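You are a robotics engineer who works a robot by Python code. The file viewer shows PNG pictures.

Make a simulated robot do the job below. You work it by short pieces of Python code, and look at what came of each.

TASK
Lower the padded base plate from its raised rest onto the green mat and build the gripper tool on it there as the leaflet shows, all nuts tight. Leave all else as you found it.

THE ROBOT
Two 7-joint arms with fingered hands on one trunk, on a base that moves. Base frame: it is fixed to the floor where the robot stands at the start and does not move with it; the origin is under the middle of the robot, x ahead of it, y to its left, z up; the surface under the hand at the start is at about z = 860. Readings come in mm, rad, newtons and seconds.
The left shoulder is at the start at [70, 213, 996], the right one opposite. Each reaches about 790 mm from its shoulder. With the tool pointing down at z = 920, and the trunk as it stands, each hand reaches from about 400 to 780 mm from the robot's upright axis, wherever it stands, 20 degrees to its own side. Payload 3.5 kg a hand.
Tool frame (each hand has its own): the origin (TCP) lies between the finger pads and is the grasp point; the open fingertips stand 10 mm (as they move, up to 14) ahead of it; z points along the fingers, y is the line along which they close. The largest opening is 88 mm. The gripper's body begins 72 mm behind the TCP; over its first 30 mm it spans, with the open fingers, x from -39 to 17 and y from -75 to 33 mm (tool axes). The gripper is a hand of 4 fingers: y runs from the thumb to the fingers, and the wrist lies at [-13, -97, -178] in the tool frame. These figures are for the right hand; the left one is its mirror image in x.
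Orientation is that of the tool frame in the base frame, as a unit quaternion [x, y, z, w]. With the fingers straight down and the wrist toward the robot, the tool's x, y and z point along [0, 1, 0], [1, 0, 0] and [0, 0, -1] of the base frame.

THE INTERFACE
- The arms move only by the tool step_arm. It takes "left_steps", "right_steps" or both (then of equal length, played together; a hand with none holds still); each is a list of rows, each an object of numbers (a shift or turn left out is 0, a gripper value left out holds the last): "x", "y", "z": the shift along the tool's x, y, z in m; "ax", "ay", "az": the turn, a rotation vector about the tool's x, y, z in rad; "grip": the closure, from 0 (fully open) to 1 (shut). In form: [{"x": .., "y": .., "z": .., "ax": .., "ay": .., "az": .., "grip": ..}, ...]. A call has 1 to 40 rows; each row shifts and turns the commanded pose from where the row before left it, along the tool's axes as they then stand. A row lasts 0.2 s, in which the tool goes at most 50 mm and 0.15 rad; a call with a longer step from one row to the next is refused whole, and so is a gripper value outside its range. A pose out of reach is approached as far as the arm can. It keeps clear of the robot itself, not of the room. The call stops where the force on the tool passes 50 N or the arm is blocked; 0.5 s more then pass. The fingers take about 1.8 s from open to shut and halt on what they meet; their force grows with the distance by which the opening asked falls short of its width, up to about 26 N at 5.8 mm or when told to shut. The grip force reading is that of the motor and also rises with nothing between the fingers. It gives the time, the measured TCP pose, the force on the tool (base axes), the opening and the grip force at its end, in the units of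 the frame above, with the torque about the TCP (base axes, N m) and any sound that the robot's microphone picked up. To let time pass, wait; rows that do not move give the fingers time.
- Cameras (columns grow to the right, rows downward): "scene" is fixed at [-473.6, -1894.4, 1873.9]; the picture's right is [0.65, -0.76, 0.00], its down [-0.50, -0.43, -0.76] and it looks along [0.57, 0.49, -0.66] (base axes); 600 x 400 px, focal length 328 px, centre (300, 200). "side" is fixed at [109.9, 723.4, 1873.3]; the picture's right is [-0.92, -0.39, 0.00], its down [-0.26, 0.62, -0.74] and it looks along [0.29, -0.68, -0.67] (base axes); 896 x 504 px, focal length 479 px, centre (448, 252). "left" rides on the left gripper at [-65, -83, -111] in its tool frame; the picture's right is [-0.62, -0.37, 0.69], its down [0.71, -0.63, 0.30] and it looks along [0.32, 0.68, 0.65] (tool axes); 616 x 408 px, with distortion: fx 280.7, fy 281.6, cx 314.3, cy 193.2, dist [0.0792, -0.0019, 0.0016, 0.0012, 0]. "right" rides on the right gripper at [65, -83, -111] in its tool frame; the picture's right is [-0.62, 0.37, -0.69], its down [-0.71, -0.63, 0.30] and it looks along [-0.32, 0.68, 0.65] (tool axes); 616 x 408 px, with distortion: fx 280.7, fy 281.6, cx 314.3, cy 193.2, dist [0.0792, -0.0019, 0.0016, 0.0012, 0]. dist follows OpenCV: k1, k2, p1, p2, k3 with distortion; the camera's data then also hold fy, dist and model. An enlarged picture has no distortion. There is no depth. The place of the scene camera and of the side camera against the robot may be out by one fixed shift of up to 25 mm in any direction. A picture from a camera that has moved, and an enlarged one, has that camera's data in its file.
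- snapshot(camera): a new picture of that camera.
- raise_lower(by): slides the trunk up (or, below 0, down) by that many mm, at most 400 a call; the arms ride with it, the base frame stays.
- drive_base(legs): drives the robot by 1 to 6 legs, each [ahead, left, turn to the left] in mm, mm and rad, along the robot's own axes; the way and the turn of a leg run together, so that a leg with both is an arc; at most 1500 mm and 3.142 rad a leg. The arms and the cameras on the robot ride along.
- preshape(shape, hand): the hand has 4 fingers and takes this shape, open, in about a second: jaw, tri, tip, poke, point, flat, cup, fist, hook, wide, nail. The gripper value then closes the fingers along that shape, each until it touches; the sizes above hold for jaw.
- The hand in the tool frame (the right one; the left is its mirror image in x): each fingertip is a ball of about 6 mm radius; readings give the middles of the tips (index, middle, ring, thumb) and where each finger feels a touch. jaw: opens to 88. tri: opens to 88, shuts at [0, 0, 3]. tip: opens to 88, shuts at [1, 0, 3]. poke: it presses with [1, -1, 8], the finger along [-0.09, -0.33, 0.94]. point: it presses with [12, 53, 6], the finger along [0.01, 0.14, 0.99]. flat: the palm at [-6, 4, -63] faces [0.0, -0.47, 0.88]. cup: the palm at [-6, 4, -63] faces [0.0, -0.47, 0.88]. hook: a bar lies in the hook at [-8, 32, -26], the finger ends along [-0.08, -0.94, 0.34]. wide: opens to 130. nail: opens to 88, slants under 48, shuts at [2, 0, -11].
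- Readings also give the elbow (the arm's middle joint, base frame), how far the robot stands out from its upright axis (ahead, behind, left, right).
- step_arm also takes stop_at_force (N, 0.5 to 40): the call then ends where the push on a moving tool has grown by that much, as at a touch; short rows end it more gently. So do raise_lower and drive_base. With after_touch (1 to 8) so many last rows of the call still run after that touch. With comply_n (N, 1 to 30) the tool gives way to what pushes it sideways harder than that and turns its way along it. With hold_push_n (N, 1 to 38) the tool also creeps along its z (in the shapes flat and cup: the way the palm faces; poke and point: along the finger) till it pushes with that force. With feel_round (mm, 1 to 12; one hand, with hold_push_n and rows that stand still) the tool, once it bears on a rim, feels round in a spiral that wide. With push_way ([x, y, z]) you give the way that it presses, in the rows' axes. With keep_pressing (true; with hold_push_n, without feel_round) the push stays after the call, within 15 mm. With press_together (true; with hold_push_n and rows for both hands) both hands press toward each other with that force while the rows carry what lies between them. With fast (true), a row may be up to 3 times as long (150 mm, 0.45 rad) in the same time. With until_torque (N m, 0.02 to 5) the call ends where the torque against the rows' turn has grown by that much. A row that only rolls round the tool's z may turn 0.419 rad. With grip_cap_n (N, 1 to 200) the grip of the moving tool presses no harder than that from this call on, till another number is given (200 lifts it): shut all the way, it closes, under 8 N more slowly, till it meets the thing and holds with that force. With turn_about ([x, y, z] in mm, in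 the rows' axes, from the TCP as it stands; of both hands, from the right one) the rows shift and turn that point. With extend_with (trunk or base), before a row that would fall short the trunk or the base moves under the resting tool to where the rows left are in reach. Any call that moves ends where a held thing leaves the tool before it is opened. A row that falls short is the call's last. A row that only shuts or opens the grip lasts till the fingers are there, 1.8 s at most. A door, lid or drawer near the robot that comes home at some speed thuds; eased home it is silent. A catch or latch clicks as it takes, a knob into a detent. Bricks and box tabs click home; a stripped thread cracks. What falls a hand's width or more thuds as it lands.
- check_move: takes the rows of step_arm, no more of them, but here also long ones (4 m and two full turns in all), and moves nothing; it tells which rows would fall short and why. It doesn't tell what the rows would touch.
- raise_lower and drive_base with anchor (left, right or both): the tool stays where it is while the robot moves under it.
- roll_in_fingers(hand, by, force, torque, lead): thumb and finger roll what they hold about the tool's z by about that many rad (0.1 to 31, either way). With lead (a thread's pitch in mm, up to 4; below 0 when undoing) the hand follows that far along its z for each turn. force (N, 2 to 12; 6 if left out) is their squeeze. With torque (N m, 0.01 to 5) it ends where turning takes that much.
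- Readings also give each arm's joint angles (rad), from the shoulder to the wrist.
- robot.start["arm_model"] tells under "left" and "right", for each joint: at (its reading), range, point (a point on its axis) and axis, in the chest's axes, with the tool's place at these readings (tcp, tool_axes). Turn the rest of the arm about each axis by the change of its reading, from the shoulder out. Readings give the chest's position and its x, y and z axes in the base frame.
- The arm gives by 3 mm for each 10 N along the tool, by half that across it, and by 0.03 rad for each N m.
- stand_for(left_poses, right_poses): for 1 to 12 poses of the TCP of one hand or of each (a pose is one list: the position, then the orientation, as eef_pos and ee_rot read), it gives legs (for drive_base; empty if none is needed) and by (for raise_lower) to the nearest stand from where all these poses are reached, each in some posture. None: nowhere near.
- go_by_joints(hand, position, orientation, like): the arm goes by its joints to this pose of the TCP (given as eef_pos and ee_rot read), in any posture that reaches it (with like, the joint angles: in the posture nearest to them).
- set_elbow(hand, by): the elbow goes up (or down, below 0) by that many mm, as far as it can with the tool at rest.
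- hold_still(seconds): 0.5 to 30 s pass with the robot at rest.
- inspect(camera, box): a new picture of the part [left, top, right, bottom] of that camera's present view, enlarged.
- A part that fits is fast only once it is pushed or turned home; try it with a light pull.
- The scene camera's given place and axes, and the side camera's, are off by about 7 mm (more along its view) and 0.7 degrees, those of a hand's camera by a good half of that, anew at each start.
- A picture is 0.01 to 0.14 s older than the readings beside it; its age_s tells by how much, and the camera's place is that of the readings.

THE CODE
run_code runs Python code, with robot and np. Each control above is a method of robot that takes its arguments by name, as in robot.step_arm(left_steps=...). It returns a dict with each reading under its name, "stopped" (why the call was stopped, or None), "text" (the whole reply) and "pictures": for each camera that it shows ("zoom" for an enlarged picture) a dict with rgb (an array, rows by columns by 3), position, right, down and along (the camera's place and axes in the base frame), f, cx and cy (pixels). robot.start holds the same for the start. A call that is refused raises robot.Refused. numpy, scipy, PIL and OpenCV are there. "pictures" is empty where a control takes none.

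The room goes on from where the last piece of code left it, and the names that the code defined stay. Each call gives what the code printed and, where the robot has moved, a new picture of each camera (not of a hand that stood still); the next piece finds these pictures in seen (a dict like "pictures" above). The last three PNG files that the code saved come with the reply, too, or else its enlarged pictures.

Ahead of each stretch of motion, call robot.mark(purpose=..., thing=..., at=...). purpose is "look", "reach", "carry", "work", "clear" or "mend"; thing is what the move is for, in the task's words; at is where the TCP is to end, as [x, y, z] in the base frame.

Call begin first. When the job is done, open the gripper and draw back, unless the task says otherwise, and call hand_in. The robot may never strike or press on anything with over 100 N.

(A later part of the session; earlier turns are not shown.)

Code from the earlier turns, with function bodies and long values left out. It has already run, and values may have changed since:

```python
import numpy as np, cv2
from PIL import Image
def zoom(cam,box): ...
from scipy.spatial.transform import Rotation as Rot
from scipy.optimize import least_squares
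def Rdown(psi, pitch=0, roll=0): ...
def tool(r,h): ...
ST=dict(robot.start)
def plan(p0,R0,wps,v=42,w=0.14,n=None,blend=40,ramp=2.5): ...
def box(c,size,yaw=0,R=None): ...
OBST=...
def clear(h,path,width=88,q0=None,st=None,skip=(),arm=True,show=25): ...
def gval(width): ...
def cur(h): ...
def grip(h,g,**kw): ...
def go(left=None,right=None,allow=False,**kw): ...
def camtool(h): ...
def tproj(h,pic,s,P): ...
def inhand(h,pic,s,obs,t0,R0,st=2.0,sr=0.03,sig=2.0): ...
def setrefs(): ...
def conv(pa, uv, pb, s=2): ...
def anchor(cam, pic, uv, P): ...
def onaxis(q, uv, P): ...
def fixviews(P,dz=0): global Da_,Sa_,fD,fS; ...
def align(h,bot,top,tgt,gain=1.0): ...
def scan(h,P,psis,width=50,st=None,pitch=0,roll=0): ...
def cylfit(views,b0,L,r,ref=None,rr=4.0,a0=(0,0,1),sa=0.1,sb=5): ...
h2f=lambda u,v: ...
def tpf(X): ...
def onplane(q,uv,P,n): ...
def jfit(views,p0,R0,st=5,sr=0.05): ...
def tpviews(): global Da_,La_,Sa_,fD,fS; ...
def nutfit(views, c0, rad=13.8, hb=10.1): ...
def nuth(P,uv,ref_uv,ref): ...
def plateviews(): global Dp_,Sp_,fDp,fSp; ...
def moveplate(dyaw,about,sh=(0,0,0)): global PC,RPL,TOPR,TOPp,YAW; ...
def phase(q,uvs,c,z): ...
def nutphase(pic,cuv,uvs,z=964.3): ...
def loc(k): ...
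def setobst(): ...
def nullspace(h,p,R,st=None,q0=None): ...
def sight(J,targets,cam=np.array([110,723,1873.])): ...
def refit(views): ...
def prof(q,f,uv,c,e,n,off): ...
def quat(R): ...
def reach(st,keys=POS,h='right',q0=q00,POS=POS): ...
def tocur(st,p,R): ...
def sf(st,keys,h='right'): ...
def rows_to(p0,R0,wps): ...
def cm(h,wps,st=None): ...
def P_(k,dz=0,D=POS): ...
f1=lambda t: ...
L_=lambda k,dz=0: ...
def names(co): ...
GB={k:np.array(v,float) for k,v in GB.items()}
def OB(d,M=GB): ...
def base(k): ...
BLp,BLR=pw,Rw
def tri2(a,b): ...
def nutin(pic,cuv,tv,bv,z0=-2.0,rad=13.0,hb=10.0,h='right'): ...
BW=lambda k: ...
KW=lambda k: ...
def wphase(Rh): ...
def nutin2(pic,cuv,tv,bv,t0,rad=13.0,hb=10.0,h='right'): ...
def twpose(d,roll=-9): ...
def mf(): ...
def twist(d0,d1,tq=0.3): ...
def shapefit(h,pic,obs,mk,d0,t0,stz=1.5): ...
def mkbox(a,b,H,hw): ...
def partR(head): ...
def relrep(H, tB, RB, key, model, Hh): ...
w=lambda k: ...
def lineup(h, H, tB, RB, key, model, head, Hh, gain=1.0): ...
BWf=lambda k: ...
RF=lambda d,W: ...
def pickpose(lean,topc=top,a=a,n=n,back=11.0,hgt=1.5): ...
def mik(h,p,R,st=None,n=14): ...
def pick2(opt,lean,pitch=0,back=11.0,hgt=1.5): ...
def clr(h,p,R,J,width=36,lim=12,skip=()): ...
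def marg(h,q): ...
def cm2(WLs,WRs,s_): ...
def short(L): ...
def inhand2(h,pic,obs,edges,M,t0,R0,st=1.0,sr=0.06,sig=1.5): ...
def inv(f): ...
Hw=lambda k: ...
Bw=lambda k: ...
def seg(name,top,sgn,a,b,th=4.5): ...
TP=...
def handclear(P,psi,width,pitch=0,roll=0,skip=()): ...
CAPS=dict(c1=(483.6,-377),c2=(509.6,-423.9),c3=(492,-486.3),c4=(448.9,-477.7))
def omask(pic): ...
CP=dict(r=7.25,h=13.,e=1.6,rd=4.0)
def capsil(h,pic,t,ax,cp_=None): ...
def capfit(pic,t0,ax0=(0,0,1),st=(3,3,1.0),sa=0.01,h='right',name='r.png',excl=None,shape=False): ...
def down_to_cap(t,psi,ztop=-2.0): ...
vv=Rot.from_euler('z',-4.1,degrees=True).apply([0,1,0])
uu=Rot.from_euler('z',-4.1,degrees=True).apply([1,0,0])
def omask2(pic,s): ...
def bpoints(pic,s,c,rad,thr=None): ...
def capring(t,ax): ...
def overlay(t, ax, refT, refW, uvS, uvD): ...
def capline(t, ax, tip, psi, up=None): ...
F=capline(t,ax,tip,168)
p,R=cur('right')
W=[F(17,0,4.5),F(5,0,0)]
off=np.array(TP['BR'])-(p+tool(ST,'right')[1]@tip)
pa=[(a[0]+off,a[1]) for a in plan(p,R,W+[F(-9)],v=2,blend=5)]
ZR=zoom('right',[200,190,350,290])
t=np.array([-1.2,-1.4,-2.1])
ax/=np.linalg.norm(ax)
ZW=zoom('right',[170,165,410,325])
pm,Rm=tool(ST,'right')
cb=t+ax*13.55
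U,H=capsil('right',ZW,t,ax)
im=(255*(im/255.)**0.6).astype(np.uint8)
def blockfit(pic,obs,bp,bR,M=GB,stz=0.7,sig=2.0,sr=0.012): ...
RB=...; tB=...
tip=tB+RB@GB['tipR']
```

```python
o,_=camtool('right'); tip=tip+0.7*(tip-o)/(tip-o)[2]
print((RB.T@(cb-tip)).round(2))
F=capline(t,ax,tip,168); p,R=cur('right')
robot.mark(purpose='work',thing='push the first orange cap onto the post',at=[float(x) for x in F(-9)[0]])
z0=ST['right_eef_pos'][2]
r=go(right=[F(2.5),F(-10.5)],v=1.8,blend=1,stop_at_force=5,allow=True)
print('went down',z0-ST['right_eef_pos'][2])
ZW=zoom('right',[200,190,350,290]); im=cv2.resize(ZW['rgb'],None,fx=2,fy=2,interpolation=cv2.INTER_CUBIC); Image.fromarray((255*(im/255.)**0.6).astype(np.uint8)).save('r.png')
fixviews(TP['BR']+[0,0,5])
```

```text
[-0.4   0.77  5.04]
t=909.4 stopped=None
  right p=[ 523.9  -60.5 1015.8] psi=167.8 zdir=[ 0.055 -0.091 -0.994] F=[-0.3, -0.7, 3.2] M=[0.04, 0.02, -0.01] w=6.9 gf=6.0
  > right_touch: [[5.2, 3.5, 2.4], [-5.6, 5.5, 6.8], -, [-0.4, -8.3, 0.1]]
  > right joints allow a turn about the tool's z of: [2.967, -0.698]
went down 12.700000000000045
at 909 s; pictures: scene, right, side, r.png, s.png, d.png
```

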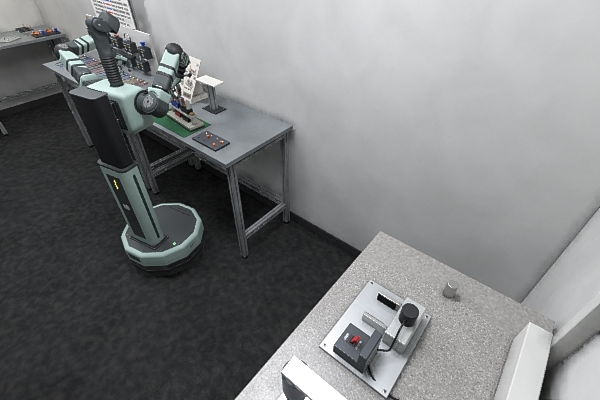

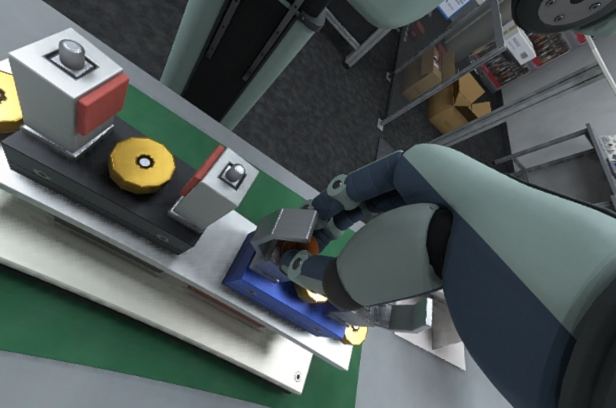

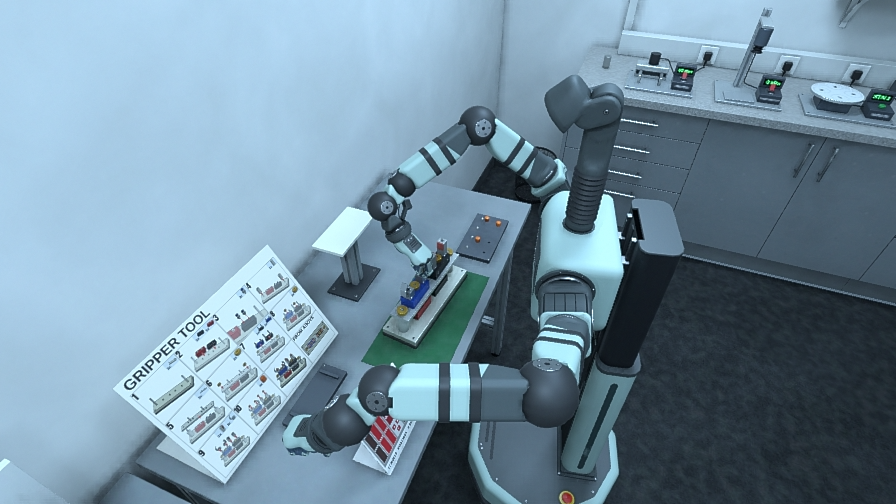

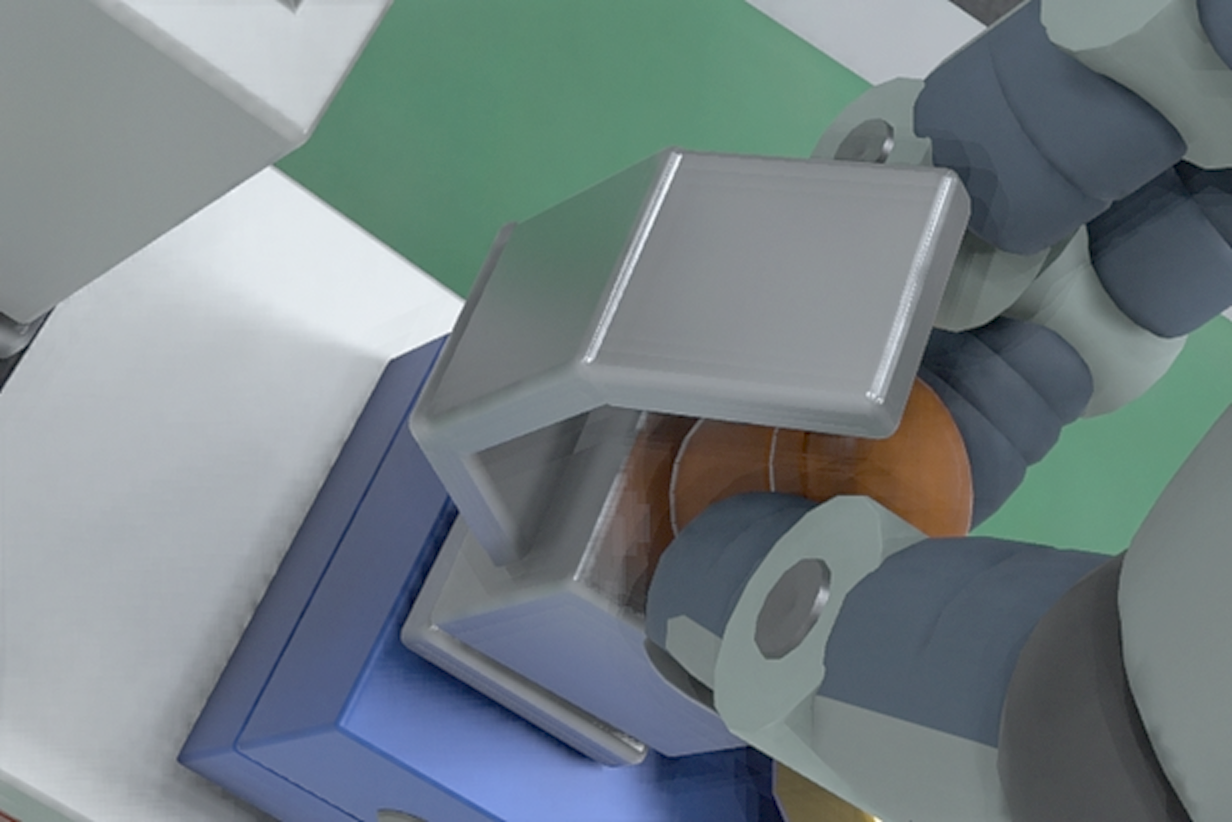

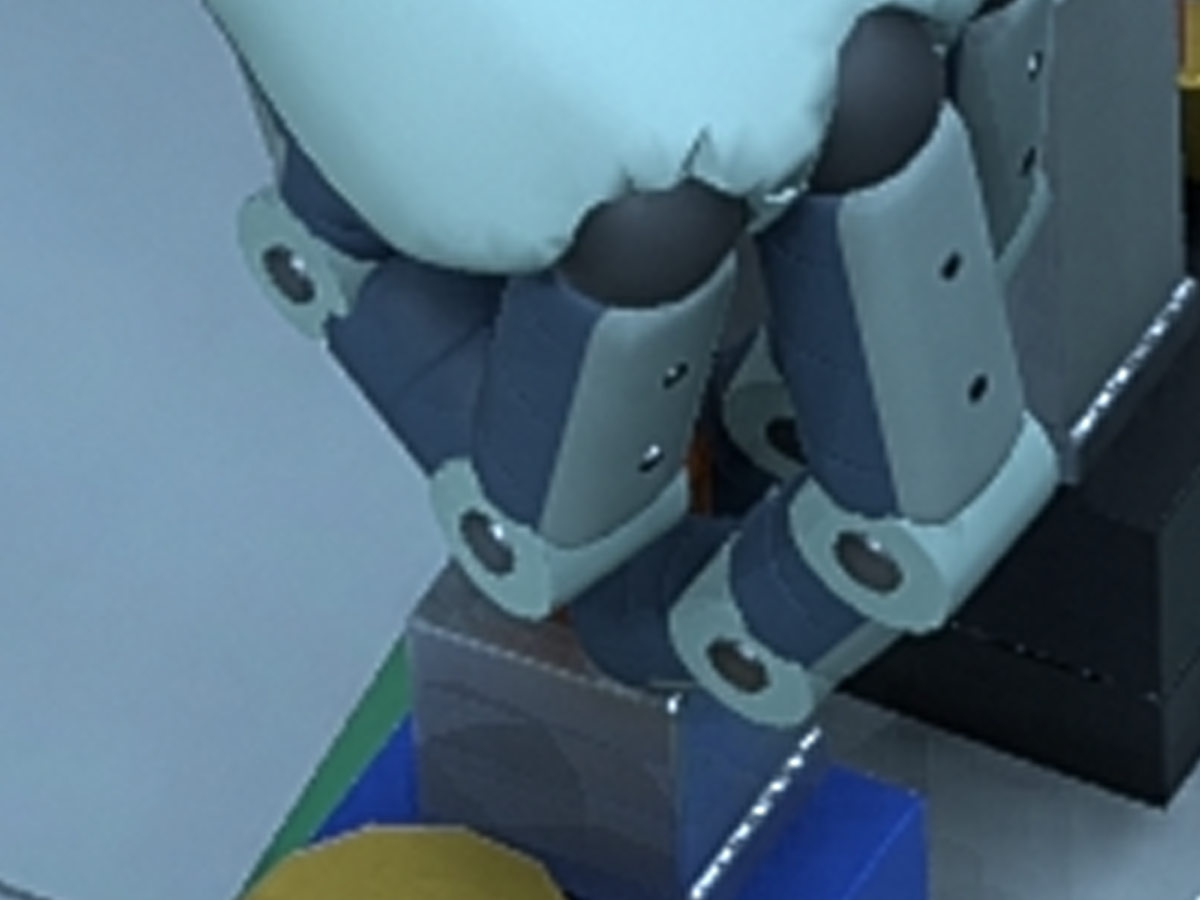

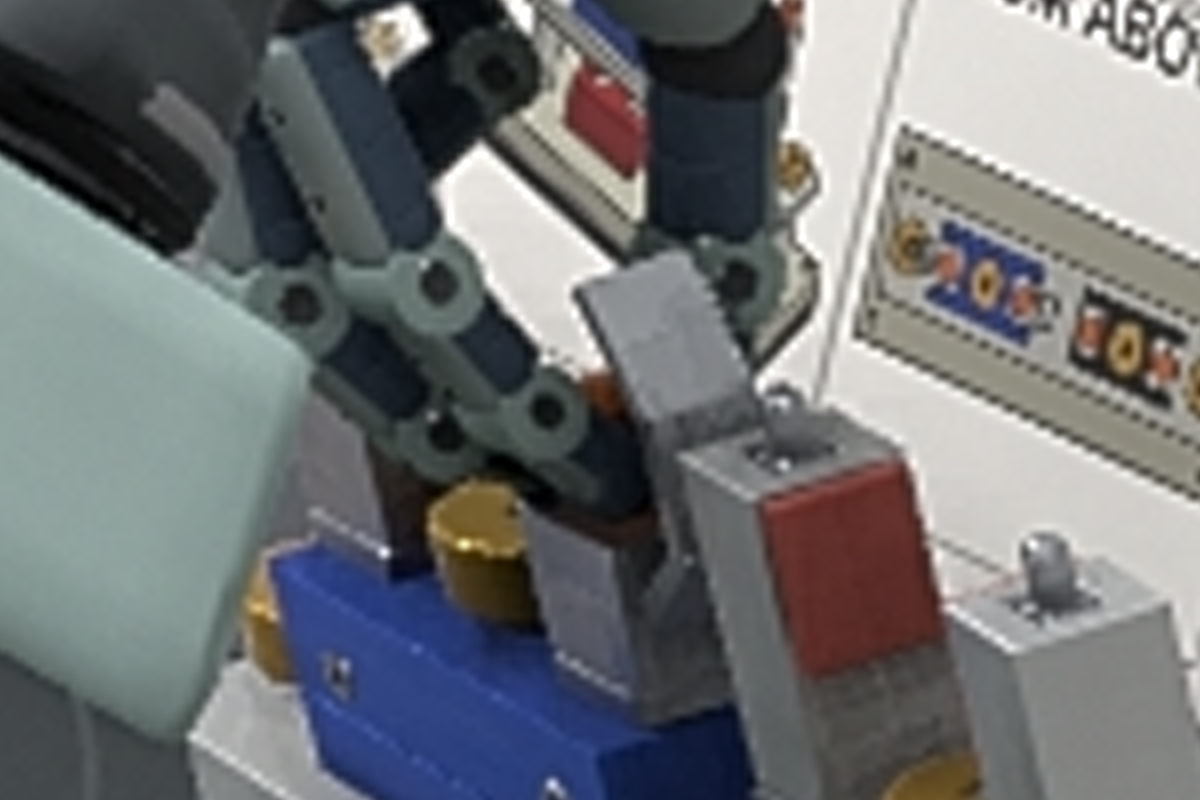

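```python
print(r['text'])
ZW=zoom('right',[170,165,410,325]); 
def gam(Z,name='r.png',g=0.6):
    im=cv2.resize(Z['rgb'],None,fx=2,fy=2,interpolation=cv2.INTER_CUBIC); im=np.ascontiguousarray((255*(im/255.)**g).astype(np.uint8)); Image.fromarray(im).save(name); return im
gam(ZW); Z3=zoom('right',[262,230,322,270]); gam(Z3,'r3.png')
```

```text
time: 909.4
left_eef_pos: [480.4, 451.7, 1065.4]
left_ee_rot: [0.675, 0.738, -0.001, 0.0]
left_ft_force: [1.2, 0.3, 0.0]
left_moment: [-0.04, 0.01, 0.0]
left_grip_width: 31.8
left_gripper_force: 0.1
left_shape: tri
left_fingertips: [[-7.1, 21.1, 3.1], [6.5, 21.1, 2.7], [20.1, -5.5, -46.9], [-0.3, -22.0, 1.8]]
left_joint angles: [2.979, 1.051, 0.079, 1.477, 0.766, -0.504, -1.356]
left_elbow: [132.3, 332.0, 1285.8]
right_eef_pos: [523.9, -60.5, 1015.8]
right_ee_rot: [-0.626, 0.778, -0.053, -0.007]
right_ft_force: [-0.3, -0.7, 3.2]
right_moment: [0.04, 0.02, -0.01]
right_grip_width: 6.9
right_gripper_force: 6.0
right_shape: tri
right_fingertips: [[7.9, 4.8, 2.8], [-7.6, 8.0, 3.1], [-20.6, -3.4, -54.8], [0.6, -10.1, 1.2]]
right_touch: [[5.2, 3.5, 2.4], [-5.6, 5.5, 6.8], -, [-0.4, -8.3, 0.1]]
right_joint angles: [2.353, -0.044, 0.534, 1.487, -0.3, -1.319, -1.892]
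right_elbow: [457.5, -262.7, 1338.0]
right joints allow a turn about the tool's z of: [2.967, -0.698]
trunk travel left (down, up): [-709.0, 131.0]
robot x, y, heading: [123.3, -154.7, 0.24]
stands out: [560.0, 265.0, 580.0, 271.0]
chest position: [126.9, -151.3, 1145.9]
chest axes: [[0.9717, 0.2364, -0.0025], [-0.2364, 0.9717, -0.0016], [0.002, 0.0021, 1.0]]
at 909 s; pictures: r.png, r3.png
```

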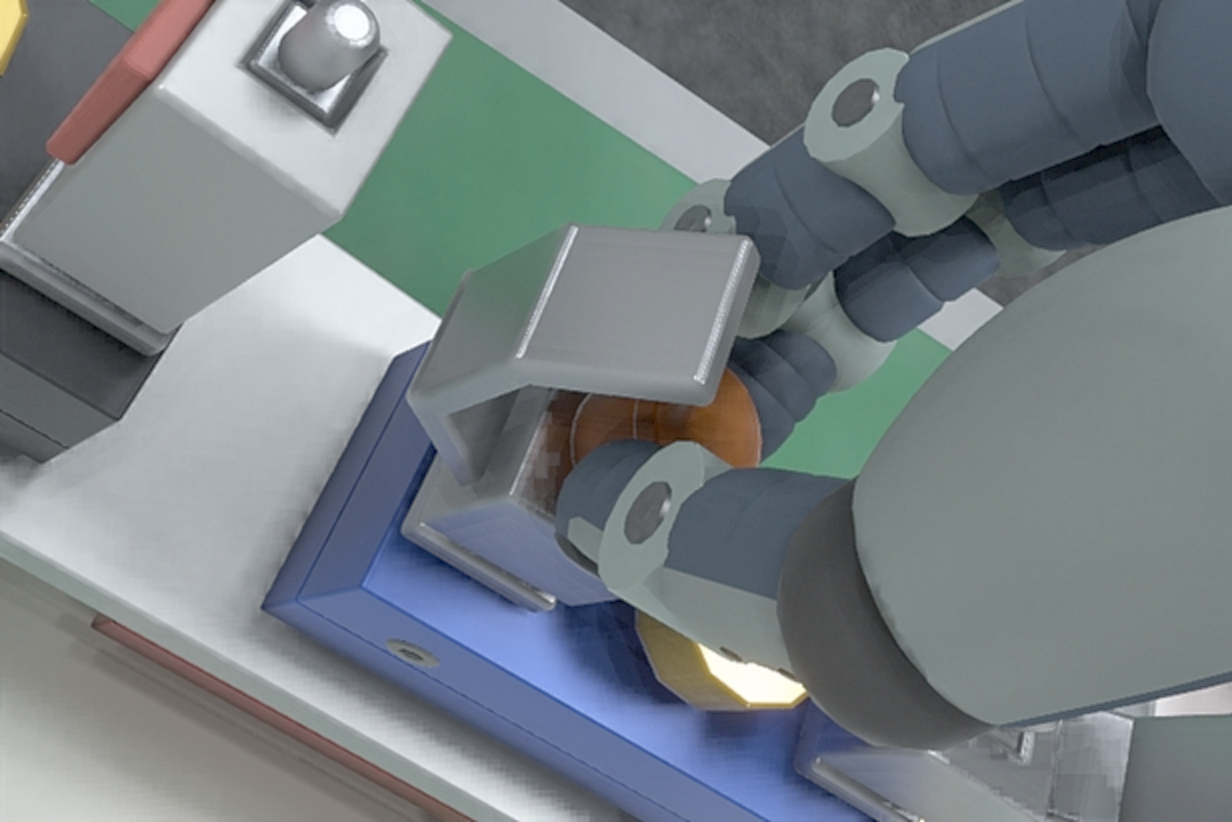

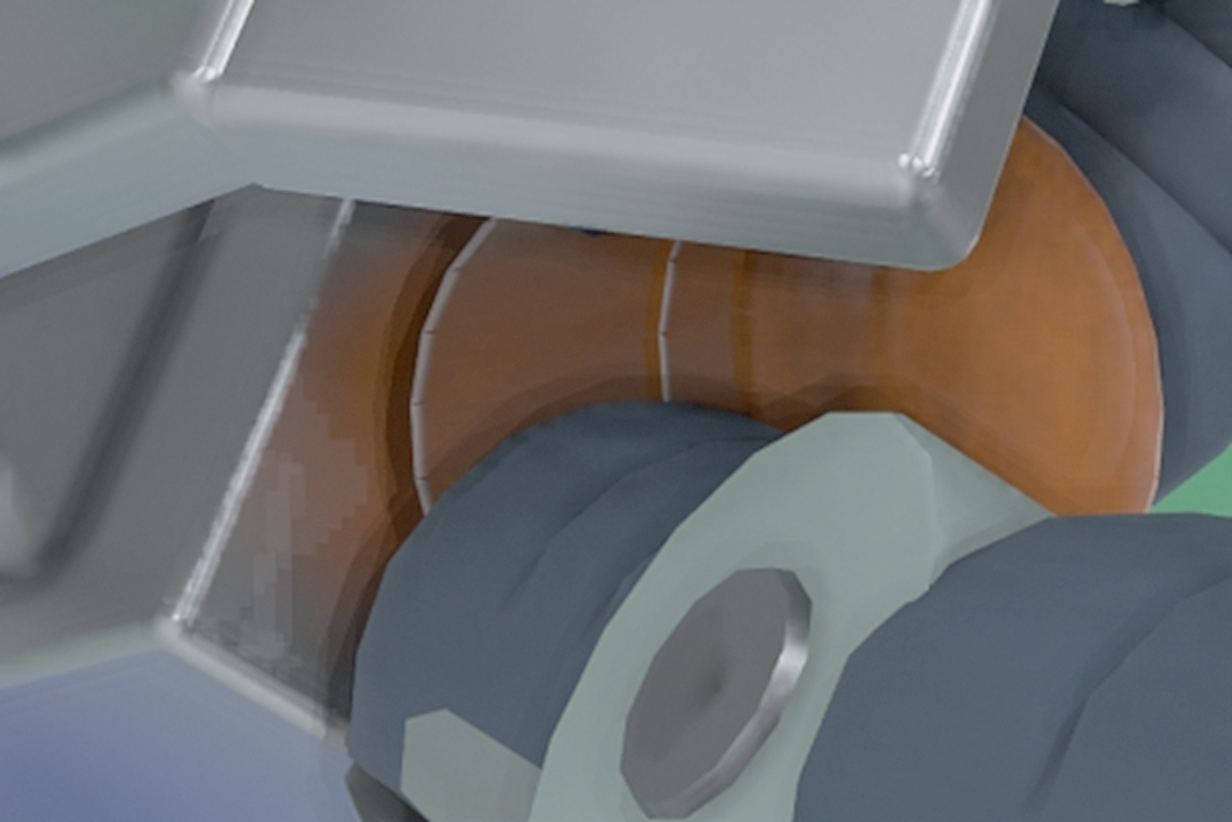

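```python
tB,RB=blockfit(ZW,dict(tFR=(361,587),bFR=(260,607),scrFR=(412,652),KtipL=(352,20),cRFR=(509,497)),BLp-[0,0,0.6],BLR)
for d in (-6,-7,-8,-9):
    tt=tB+RB@(GB['tipR']+[0,0,d+13.55]); U,H=capsil('right',ZW,tt,RB@[0,0,-1]); print(d,tt.round(1),U[:,0].min().round(1),U[:,0].max().round(1),U[U[:,0].argmin(),1].round(0),U[U[:,0].argmax(),1].round(0))
```

```text
block shift (world) [-0.1 -2.8  0.2] rot [-0.2  0.9  0.3] res px [ 2.  2. -1. -1.  2.  1.  0.  0. -3. -2.]
-6 [-1.3 -1.9 -5.1] 578.4 766.2 448.0 447.0
-7 [-1.4 -1.9 -4.1] 573.1 760.0 449.0 448.0
-8 [-1.4 -1.8 -3.1] 567.9 753.9 451.0 450.0
-9 [-1.5 -1.7 -2.1] 562.7 747.8 452.0 451.0
at 909 s; pictures: none, as the robot has not moved
```

```python
pm,Rm=tool(ST,'right'); p,R=cur('right')
capt=np.array([-1.4,-1.9,-4.1]); cw=p+Rm@capt
Fp=lambda d:(cw+[0,0,d]-R@np.array([-0.3,0.3,10.0]),R)
off=np.array(TP['BR'])+[0,0,6.4]-cw
clear('right',[(a[0]+off,a[1]) for a in plan(p,R,[Fp(3)],v=2)],22,skip=('BtipR','hkR'),show=10)
clear('right',[(a[0]+off,a[1]) for a in (Fp(3),Fp(-2))],1,skip=('BtipR','hkR'),show=10)
print(Fp(3)[0]-p)
grip('right',gval(22))
go(right=[(p+[0,0,9],R,4),Fp(3.5)],v=8)
grip('right',1.0,grip_cap_n=8)
ZW=zoom('right',[200,190,350,290]); gam(ZW); fixviews(TP['BR']+[0,0,5])
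```

```text
right ikerr 0.0 {'BRa3': (6, 'thumb', 1)}
right ikerr 0.0 {'BRa2': (8, 'tip', 1), 'BRa3': (2, 'tip', 0)}
[ 1.60371941  1.96404076 17.09251184]
t=911.0 stopped=None
  right p=[ 525.6  -58.9 1014.8] psi=167.6 zdir=[ 0.055 -0.091 -0.994] F=[-0.2, -0.1, 0.4] M=[0.01, 0.01, -0.02] w=25.4 gf=0.1
  > left_mean force: [0.05, 0.14, -0.07]
  > right_mean force: [0.38, -0.47, 1.58]
  > right joints allow a turn about the tool's z of: [2.967, -0.698]
  tips [[7.9, 17.6, 3.1], [-7.8, 19.0, 2.2], [-21.2, -5.7, -47.1], [0.2, -17.4, 1.8]]
t=912.3 stopped=None
  right p=[ 526.9  -58.1 1032.6] psi=167.8 zdir=[ 0.055 -0.091 -0.994] F=[0.4, -0.1, -0.1] M=[0.01, -0.03, -0.02] w=24.7 gf=0.0
  > right joints allow a turn about the tool's z of: [2.967, -0.698]
t=914.0 stopped=None
  right p=[ 527.   -58.  1032.4] psi=167.6 zdir=[ 0.055 -0.091 -0.994] F=[0.0, 0.2, -0.3] M=[0.01, 0.03, 0.0] w=0.0 gf=7.9
  > left_mean force: [-0.05, 0.11, -0.03]
  > right_mean force: [0.12, -0.04, -0.12]
  > right joints allow a turn about the tool's z of: [2.967, -0.698]
  tips [[7.7, 2.5, 4.0], [-7.6, 3.1, 2.9], [-21.2, -5.7, -47.1], [0.3, -4.1, 3.2]]
at 914 s; pictures: scene, right, side, r.png, s.png, d.png
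```

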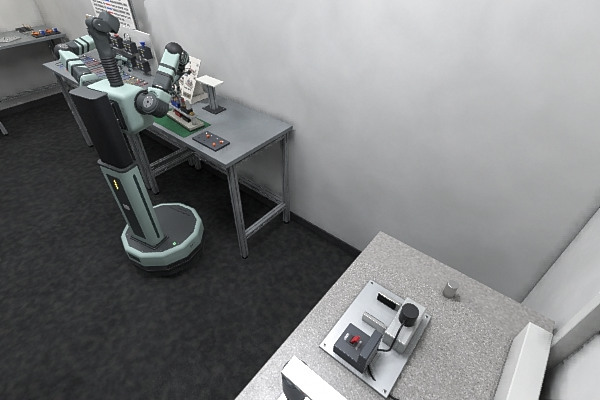

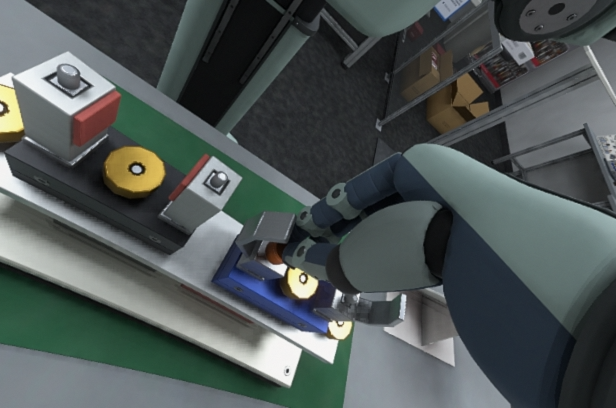

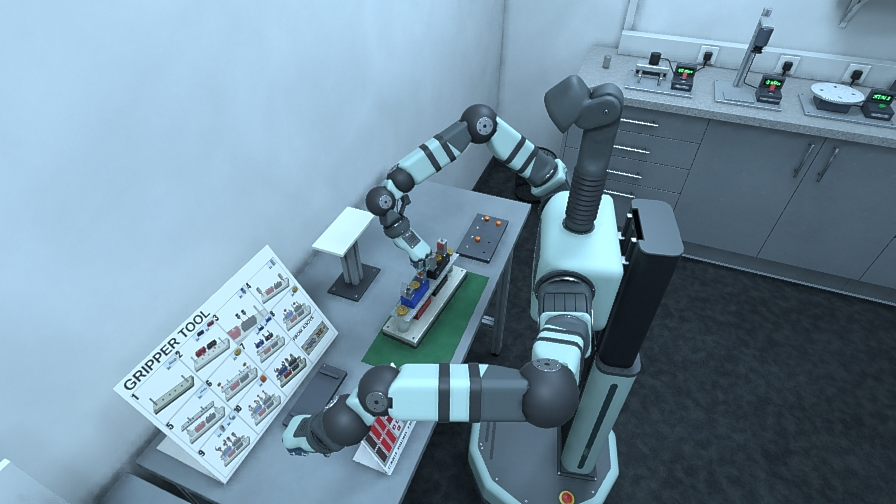

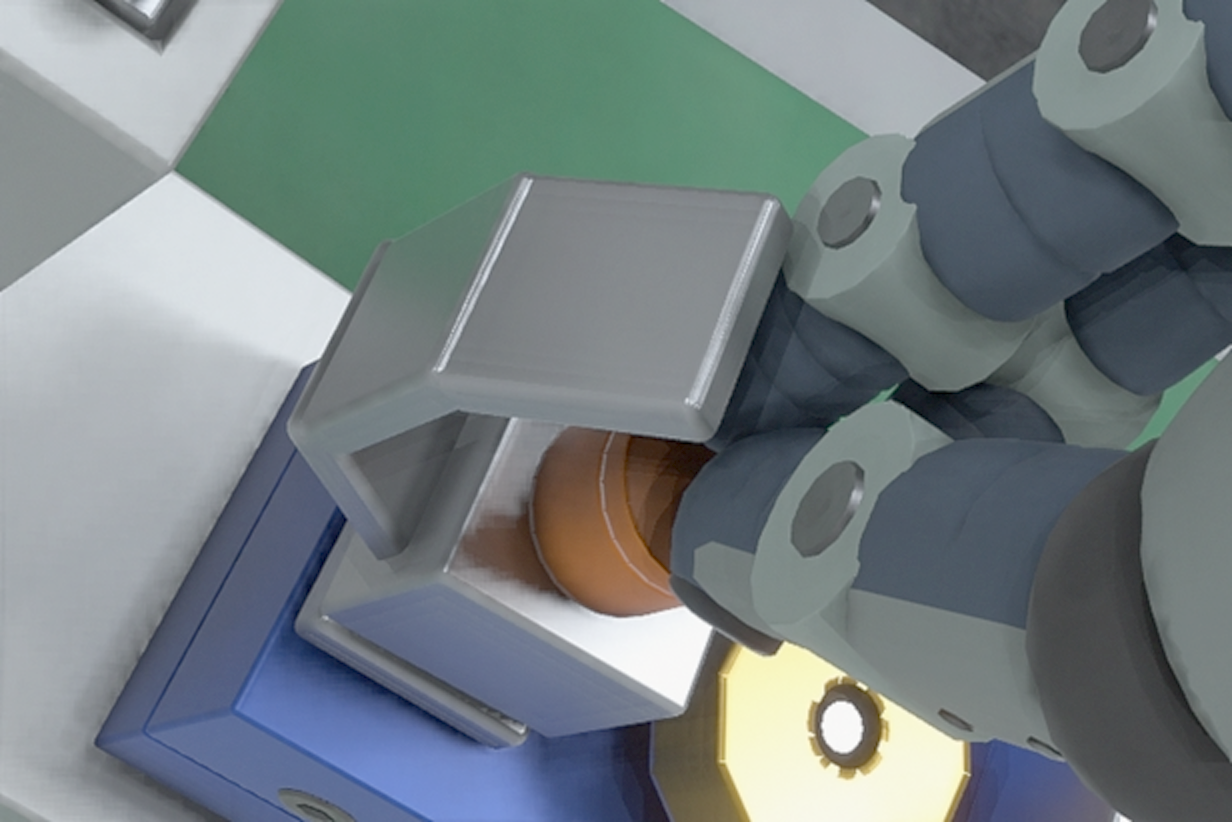

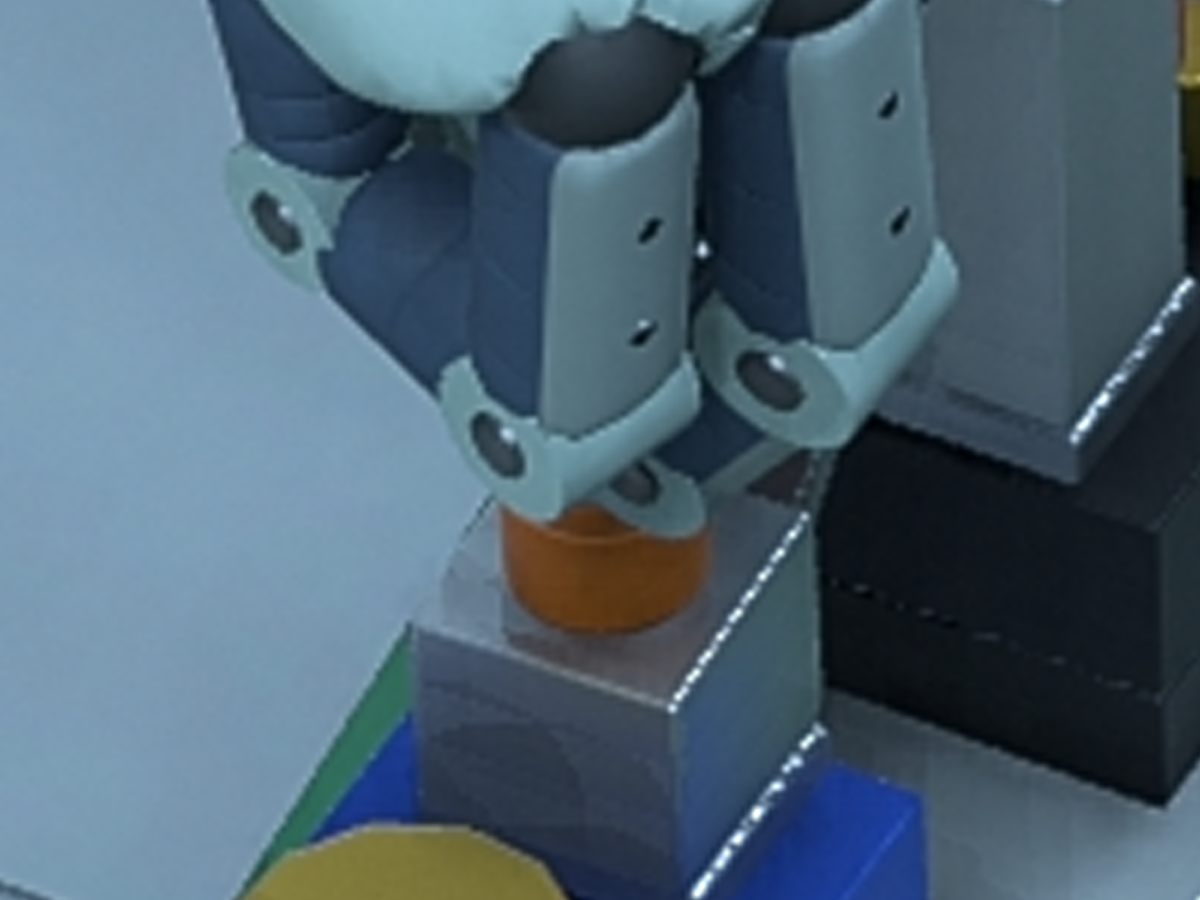

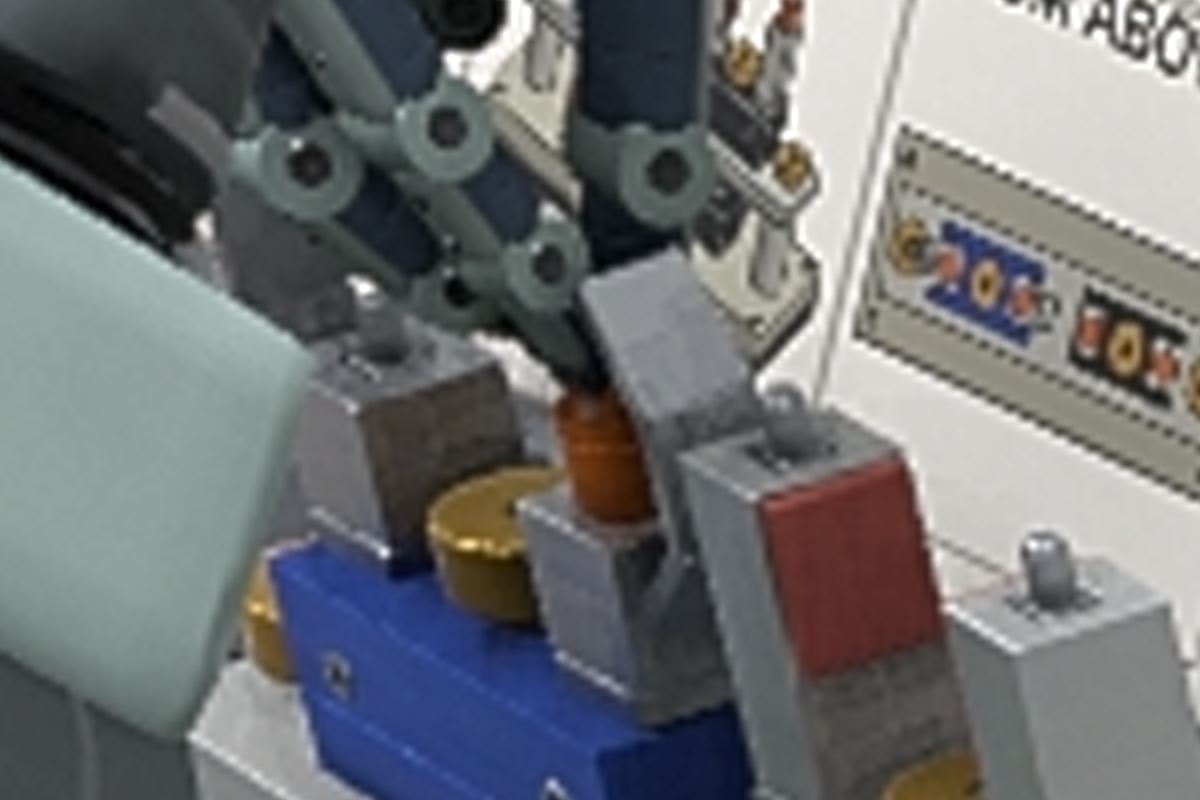

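```python
robot.mark(purpose='work',thing='press the first orange cap home',at=[float(x) for x in Fp(-2)[0]])
z0=ST['right_eef_pos'][2]
r=go(right=[Fp(-9)],v=1.6,stop_at_force=12,allow=True)
print('went down',z0-ST['right_eef_pos'][2],ST['right_fingertips'])
ZW=zoom('right',[200,190,350,290]); gam(ZW); fixviews(TP['BR']+[0,0,5])
```

```text
t=916.3 stopped=stopped in row 9 (right hand): the force on the tool changed by as much as was asked; the commanded pose now lies on the row's line, as far along as the tool got
  right p=[ 527.5  -56.8 1029.2] psi=167.8 zdir=[ 0.055 -0.091 -0.994] F=[0.3, 0.2, 2.2] M=[-0.03, 0.04, 0.03] w=0.0 gf=8.3
  > right joints allow a turn about the tool's z of: [2.967, -0.698]
  > heard: snap
  > stopped in row 9 (right hand): the force on the tool changed by as much as was asked; the commanded pose now lies on the row's line, as far along as the tool got
  est reset [0.7 0.3 9.2]
went down 3.2000000000000455 [[6.9, -0.7, 1.4], [-7.7, 0.8, 2.8], [-20.7, -4.8, -51.7], [-1.1, -5.1, 2.6]]
at 916 s; pictures: scene, right, side, r.png, s.png, d.png
```

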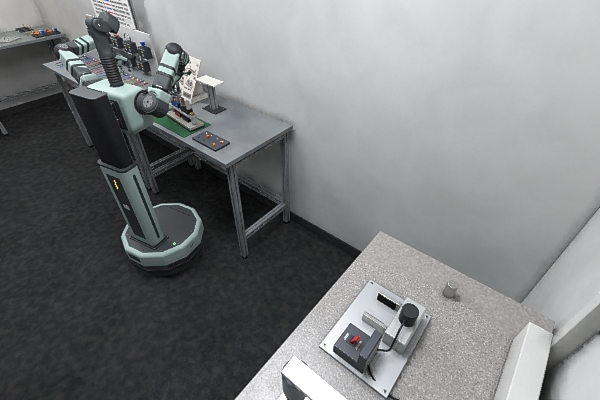

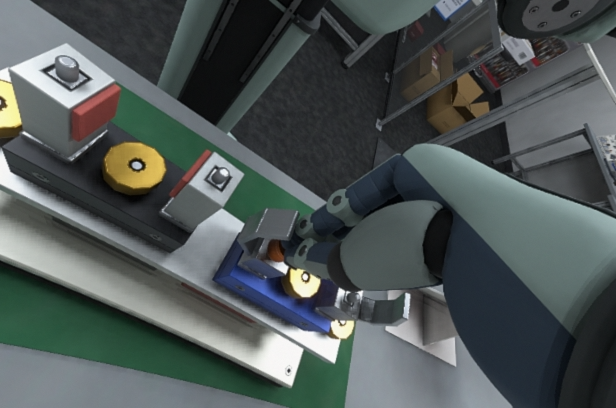

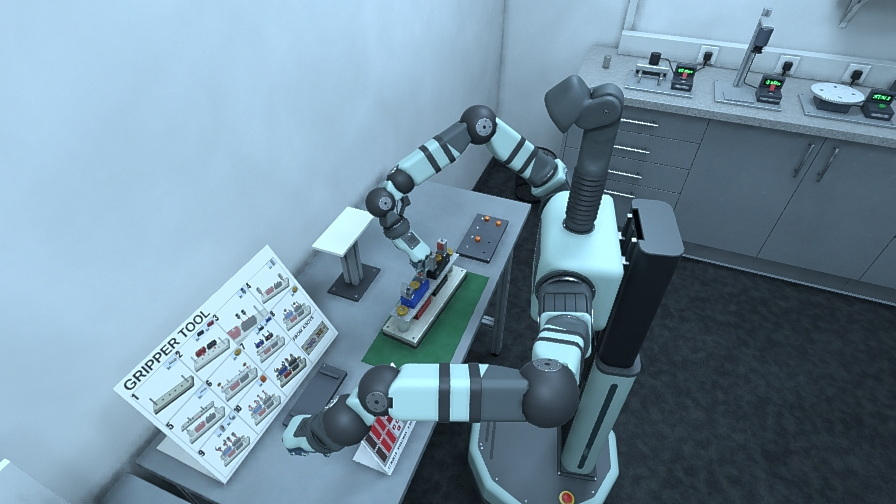

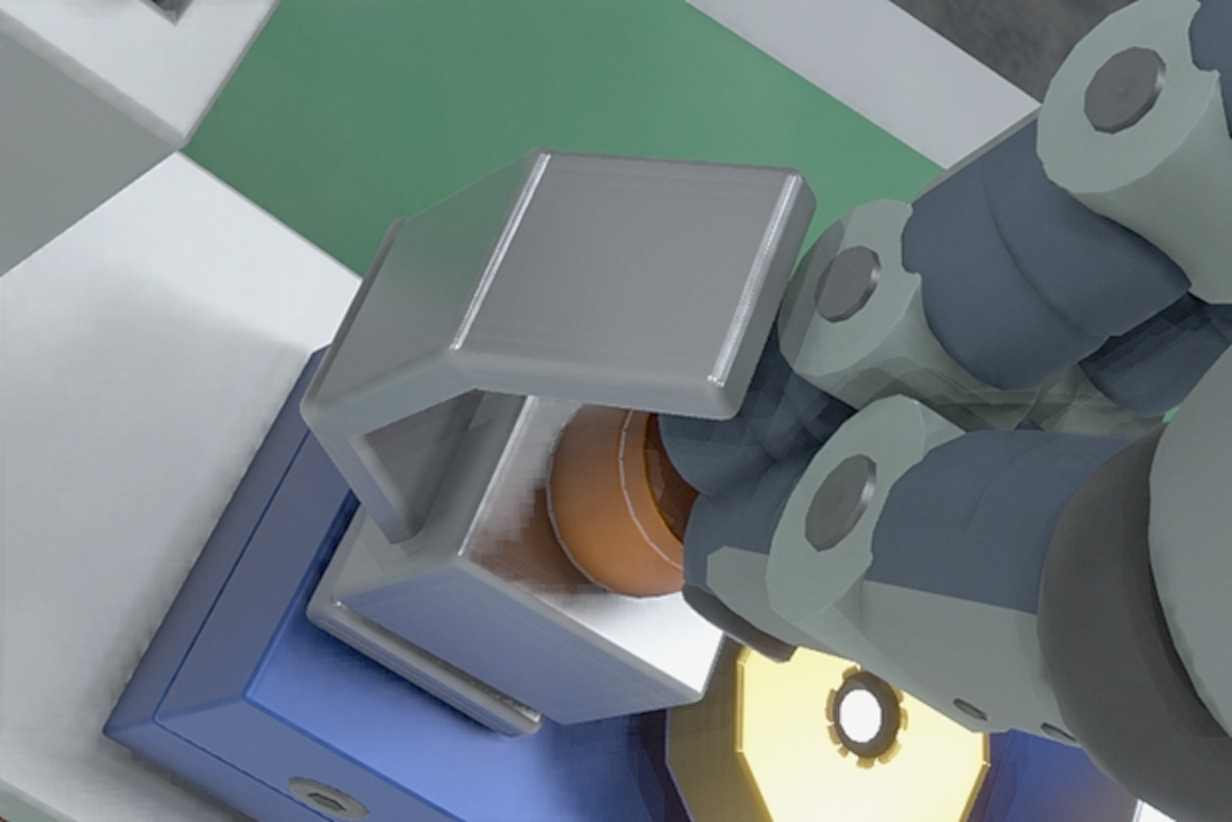

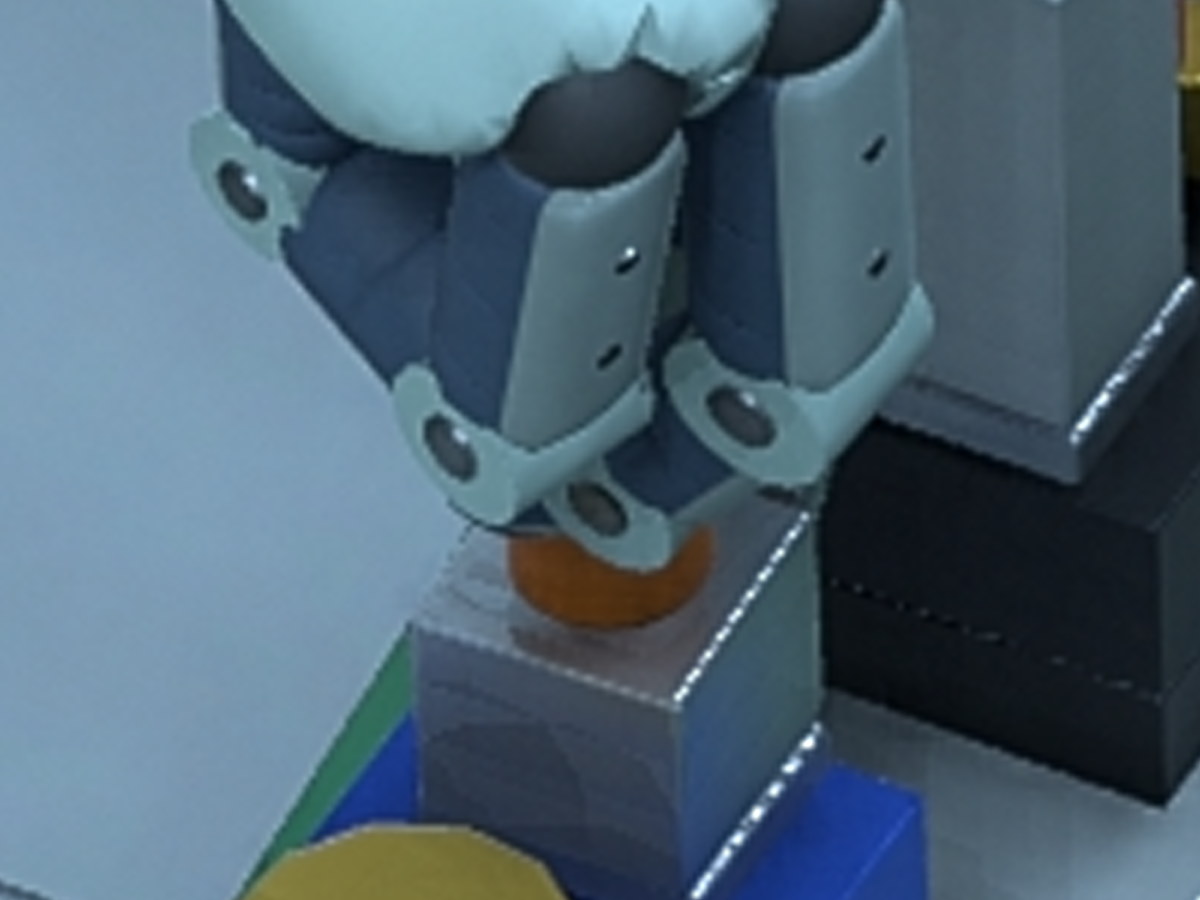

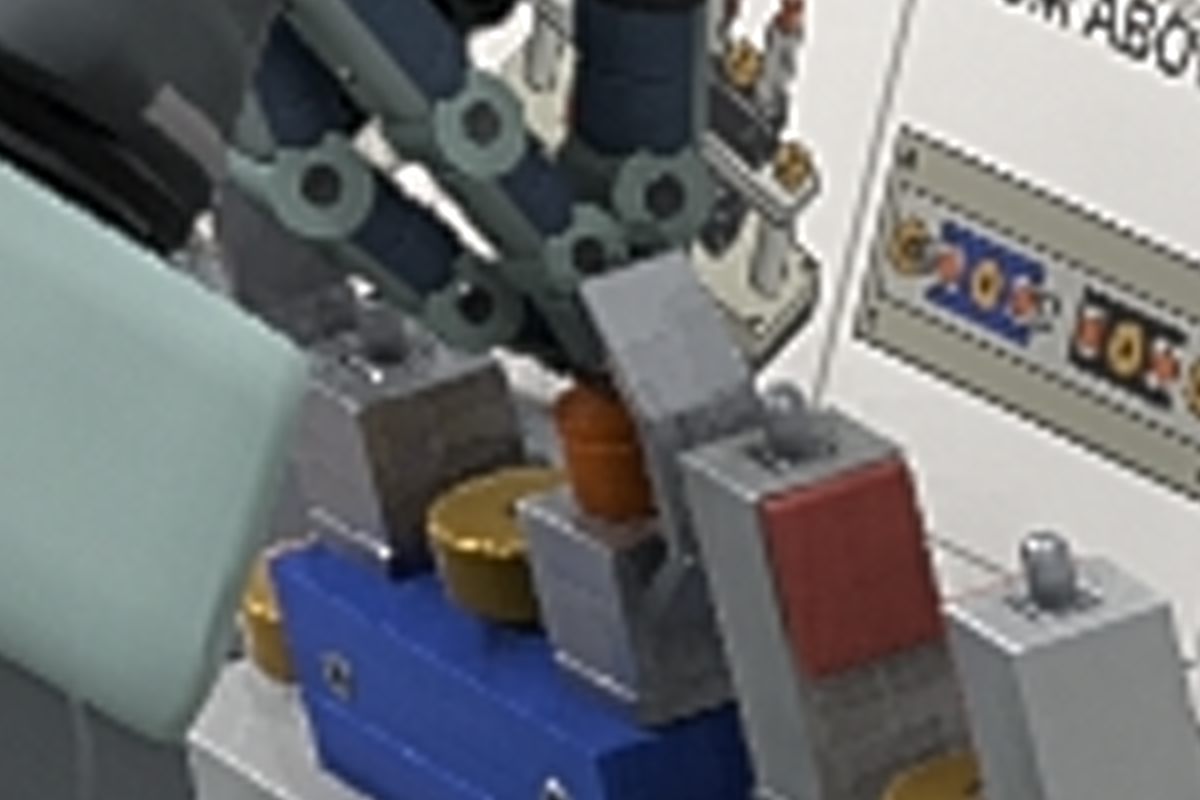

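```python
p,R=cur('right')
OBST.pop('c2'); OBST['capBR']=box(TP['BR']+[0,0,-1],[15,15,14])
c3=np.r_[CAPS['c3'],888.]
for ps in (95,105,113,125): print(ps,handclear(c3,ps,9,skip=('c3','tray')),handclear(c3,ps,27,skip=('c3','tray')))
W=[(p+vv*4.5+[0,0,7],R,4),(p+vv*5+[0,0,55],R,20),(np.array([525,-240,1082.]),Rdown(140)),(c3+[0,0,100],Rdown(113)),(c3+[0,0,32],Rdown(113))]
pa=plan(p,R,W,v=4); q=clear('right',pa[:8],1,show=12); q=clear('right',pa[8:],27,q0=q); print(q.round(2))
robot.mark(purpose='clear',thing='first orange cap',at=[float(x) for x in W[1][0]])
r=go(right=W[:2],v=14,gr=lambda u: None if u<1.6 else gval(27))
robot.mark(purpose='reach',thing='second orange cap',at=[float(x) for x in c3])
r=go(right=W[2:],v=42,gr=gval(27))
ZR=zoom('right',[150,190,370,400])
pm,Rm=tool(ST,'right'); t0=Rm.T@(c3-pm); print(t0)
t,ax=capfit(ZR,t0,Rm.T@[0,0,-1],st=(3,3,.5))
```

```text
95 {'pin3': (np.float64(3.5), 'tip', 0)} {}
105 {'pin3': (np.float64(5.5), 'tip', 0)} {}
113 {'pin3': (np.float64(6.4), 'tip', 0)} {}
125 {'pin3': (np.float64(4.5), 'tip', 0)} {}
right ikerr 0.0 {'BtipR': (8, 'tip', 0), 'BRa2': (9, 'tip', 0), 'BRa3': (3, 'tip', 2), 'capBR': (2, 'tip', 0)}
right ikerr 0.2 {'BRa3': (19, 'tip', 0)}
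[ 2.73  0.64 -0.81  1.95 -0.34 -1.02 -2.45]
t=918.1 stopped=None
  right p=[ 528.8  -53.  1082.7] psi=167.6 zdir=[ 0.055 -0.091 -0.994] F=[-0.4, 0.3, 0.7] M=[-0.01, -0.01, 0.03] w=27.9 gf=0.0
  > right joints allow a turn about the tool's z of: [3.142, -1.047]
t=921.7 stopped=None
  right p=[ 490.9 -488.6  919.4] psi=112.7 zdir=[ 0.002  0.    -1.   ] F=[0.4, 0.1, 0.0] M=[-0.02, -0.01, -0.03] w=28.0 gf=0.1
  > right joints allow a turn about the tool's z of: [1.745, -0.873]
[-1.84173597  1.70865103 31.40300177]
cap top [-0.95  0.41 31.22] axis [ 0.001 -0.004  1.   ] rms 0.67 sd [0.19 0.23 0.37] [0.5 0.5]
at 922 s; pictures: scene, right, side, r.png
```

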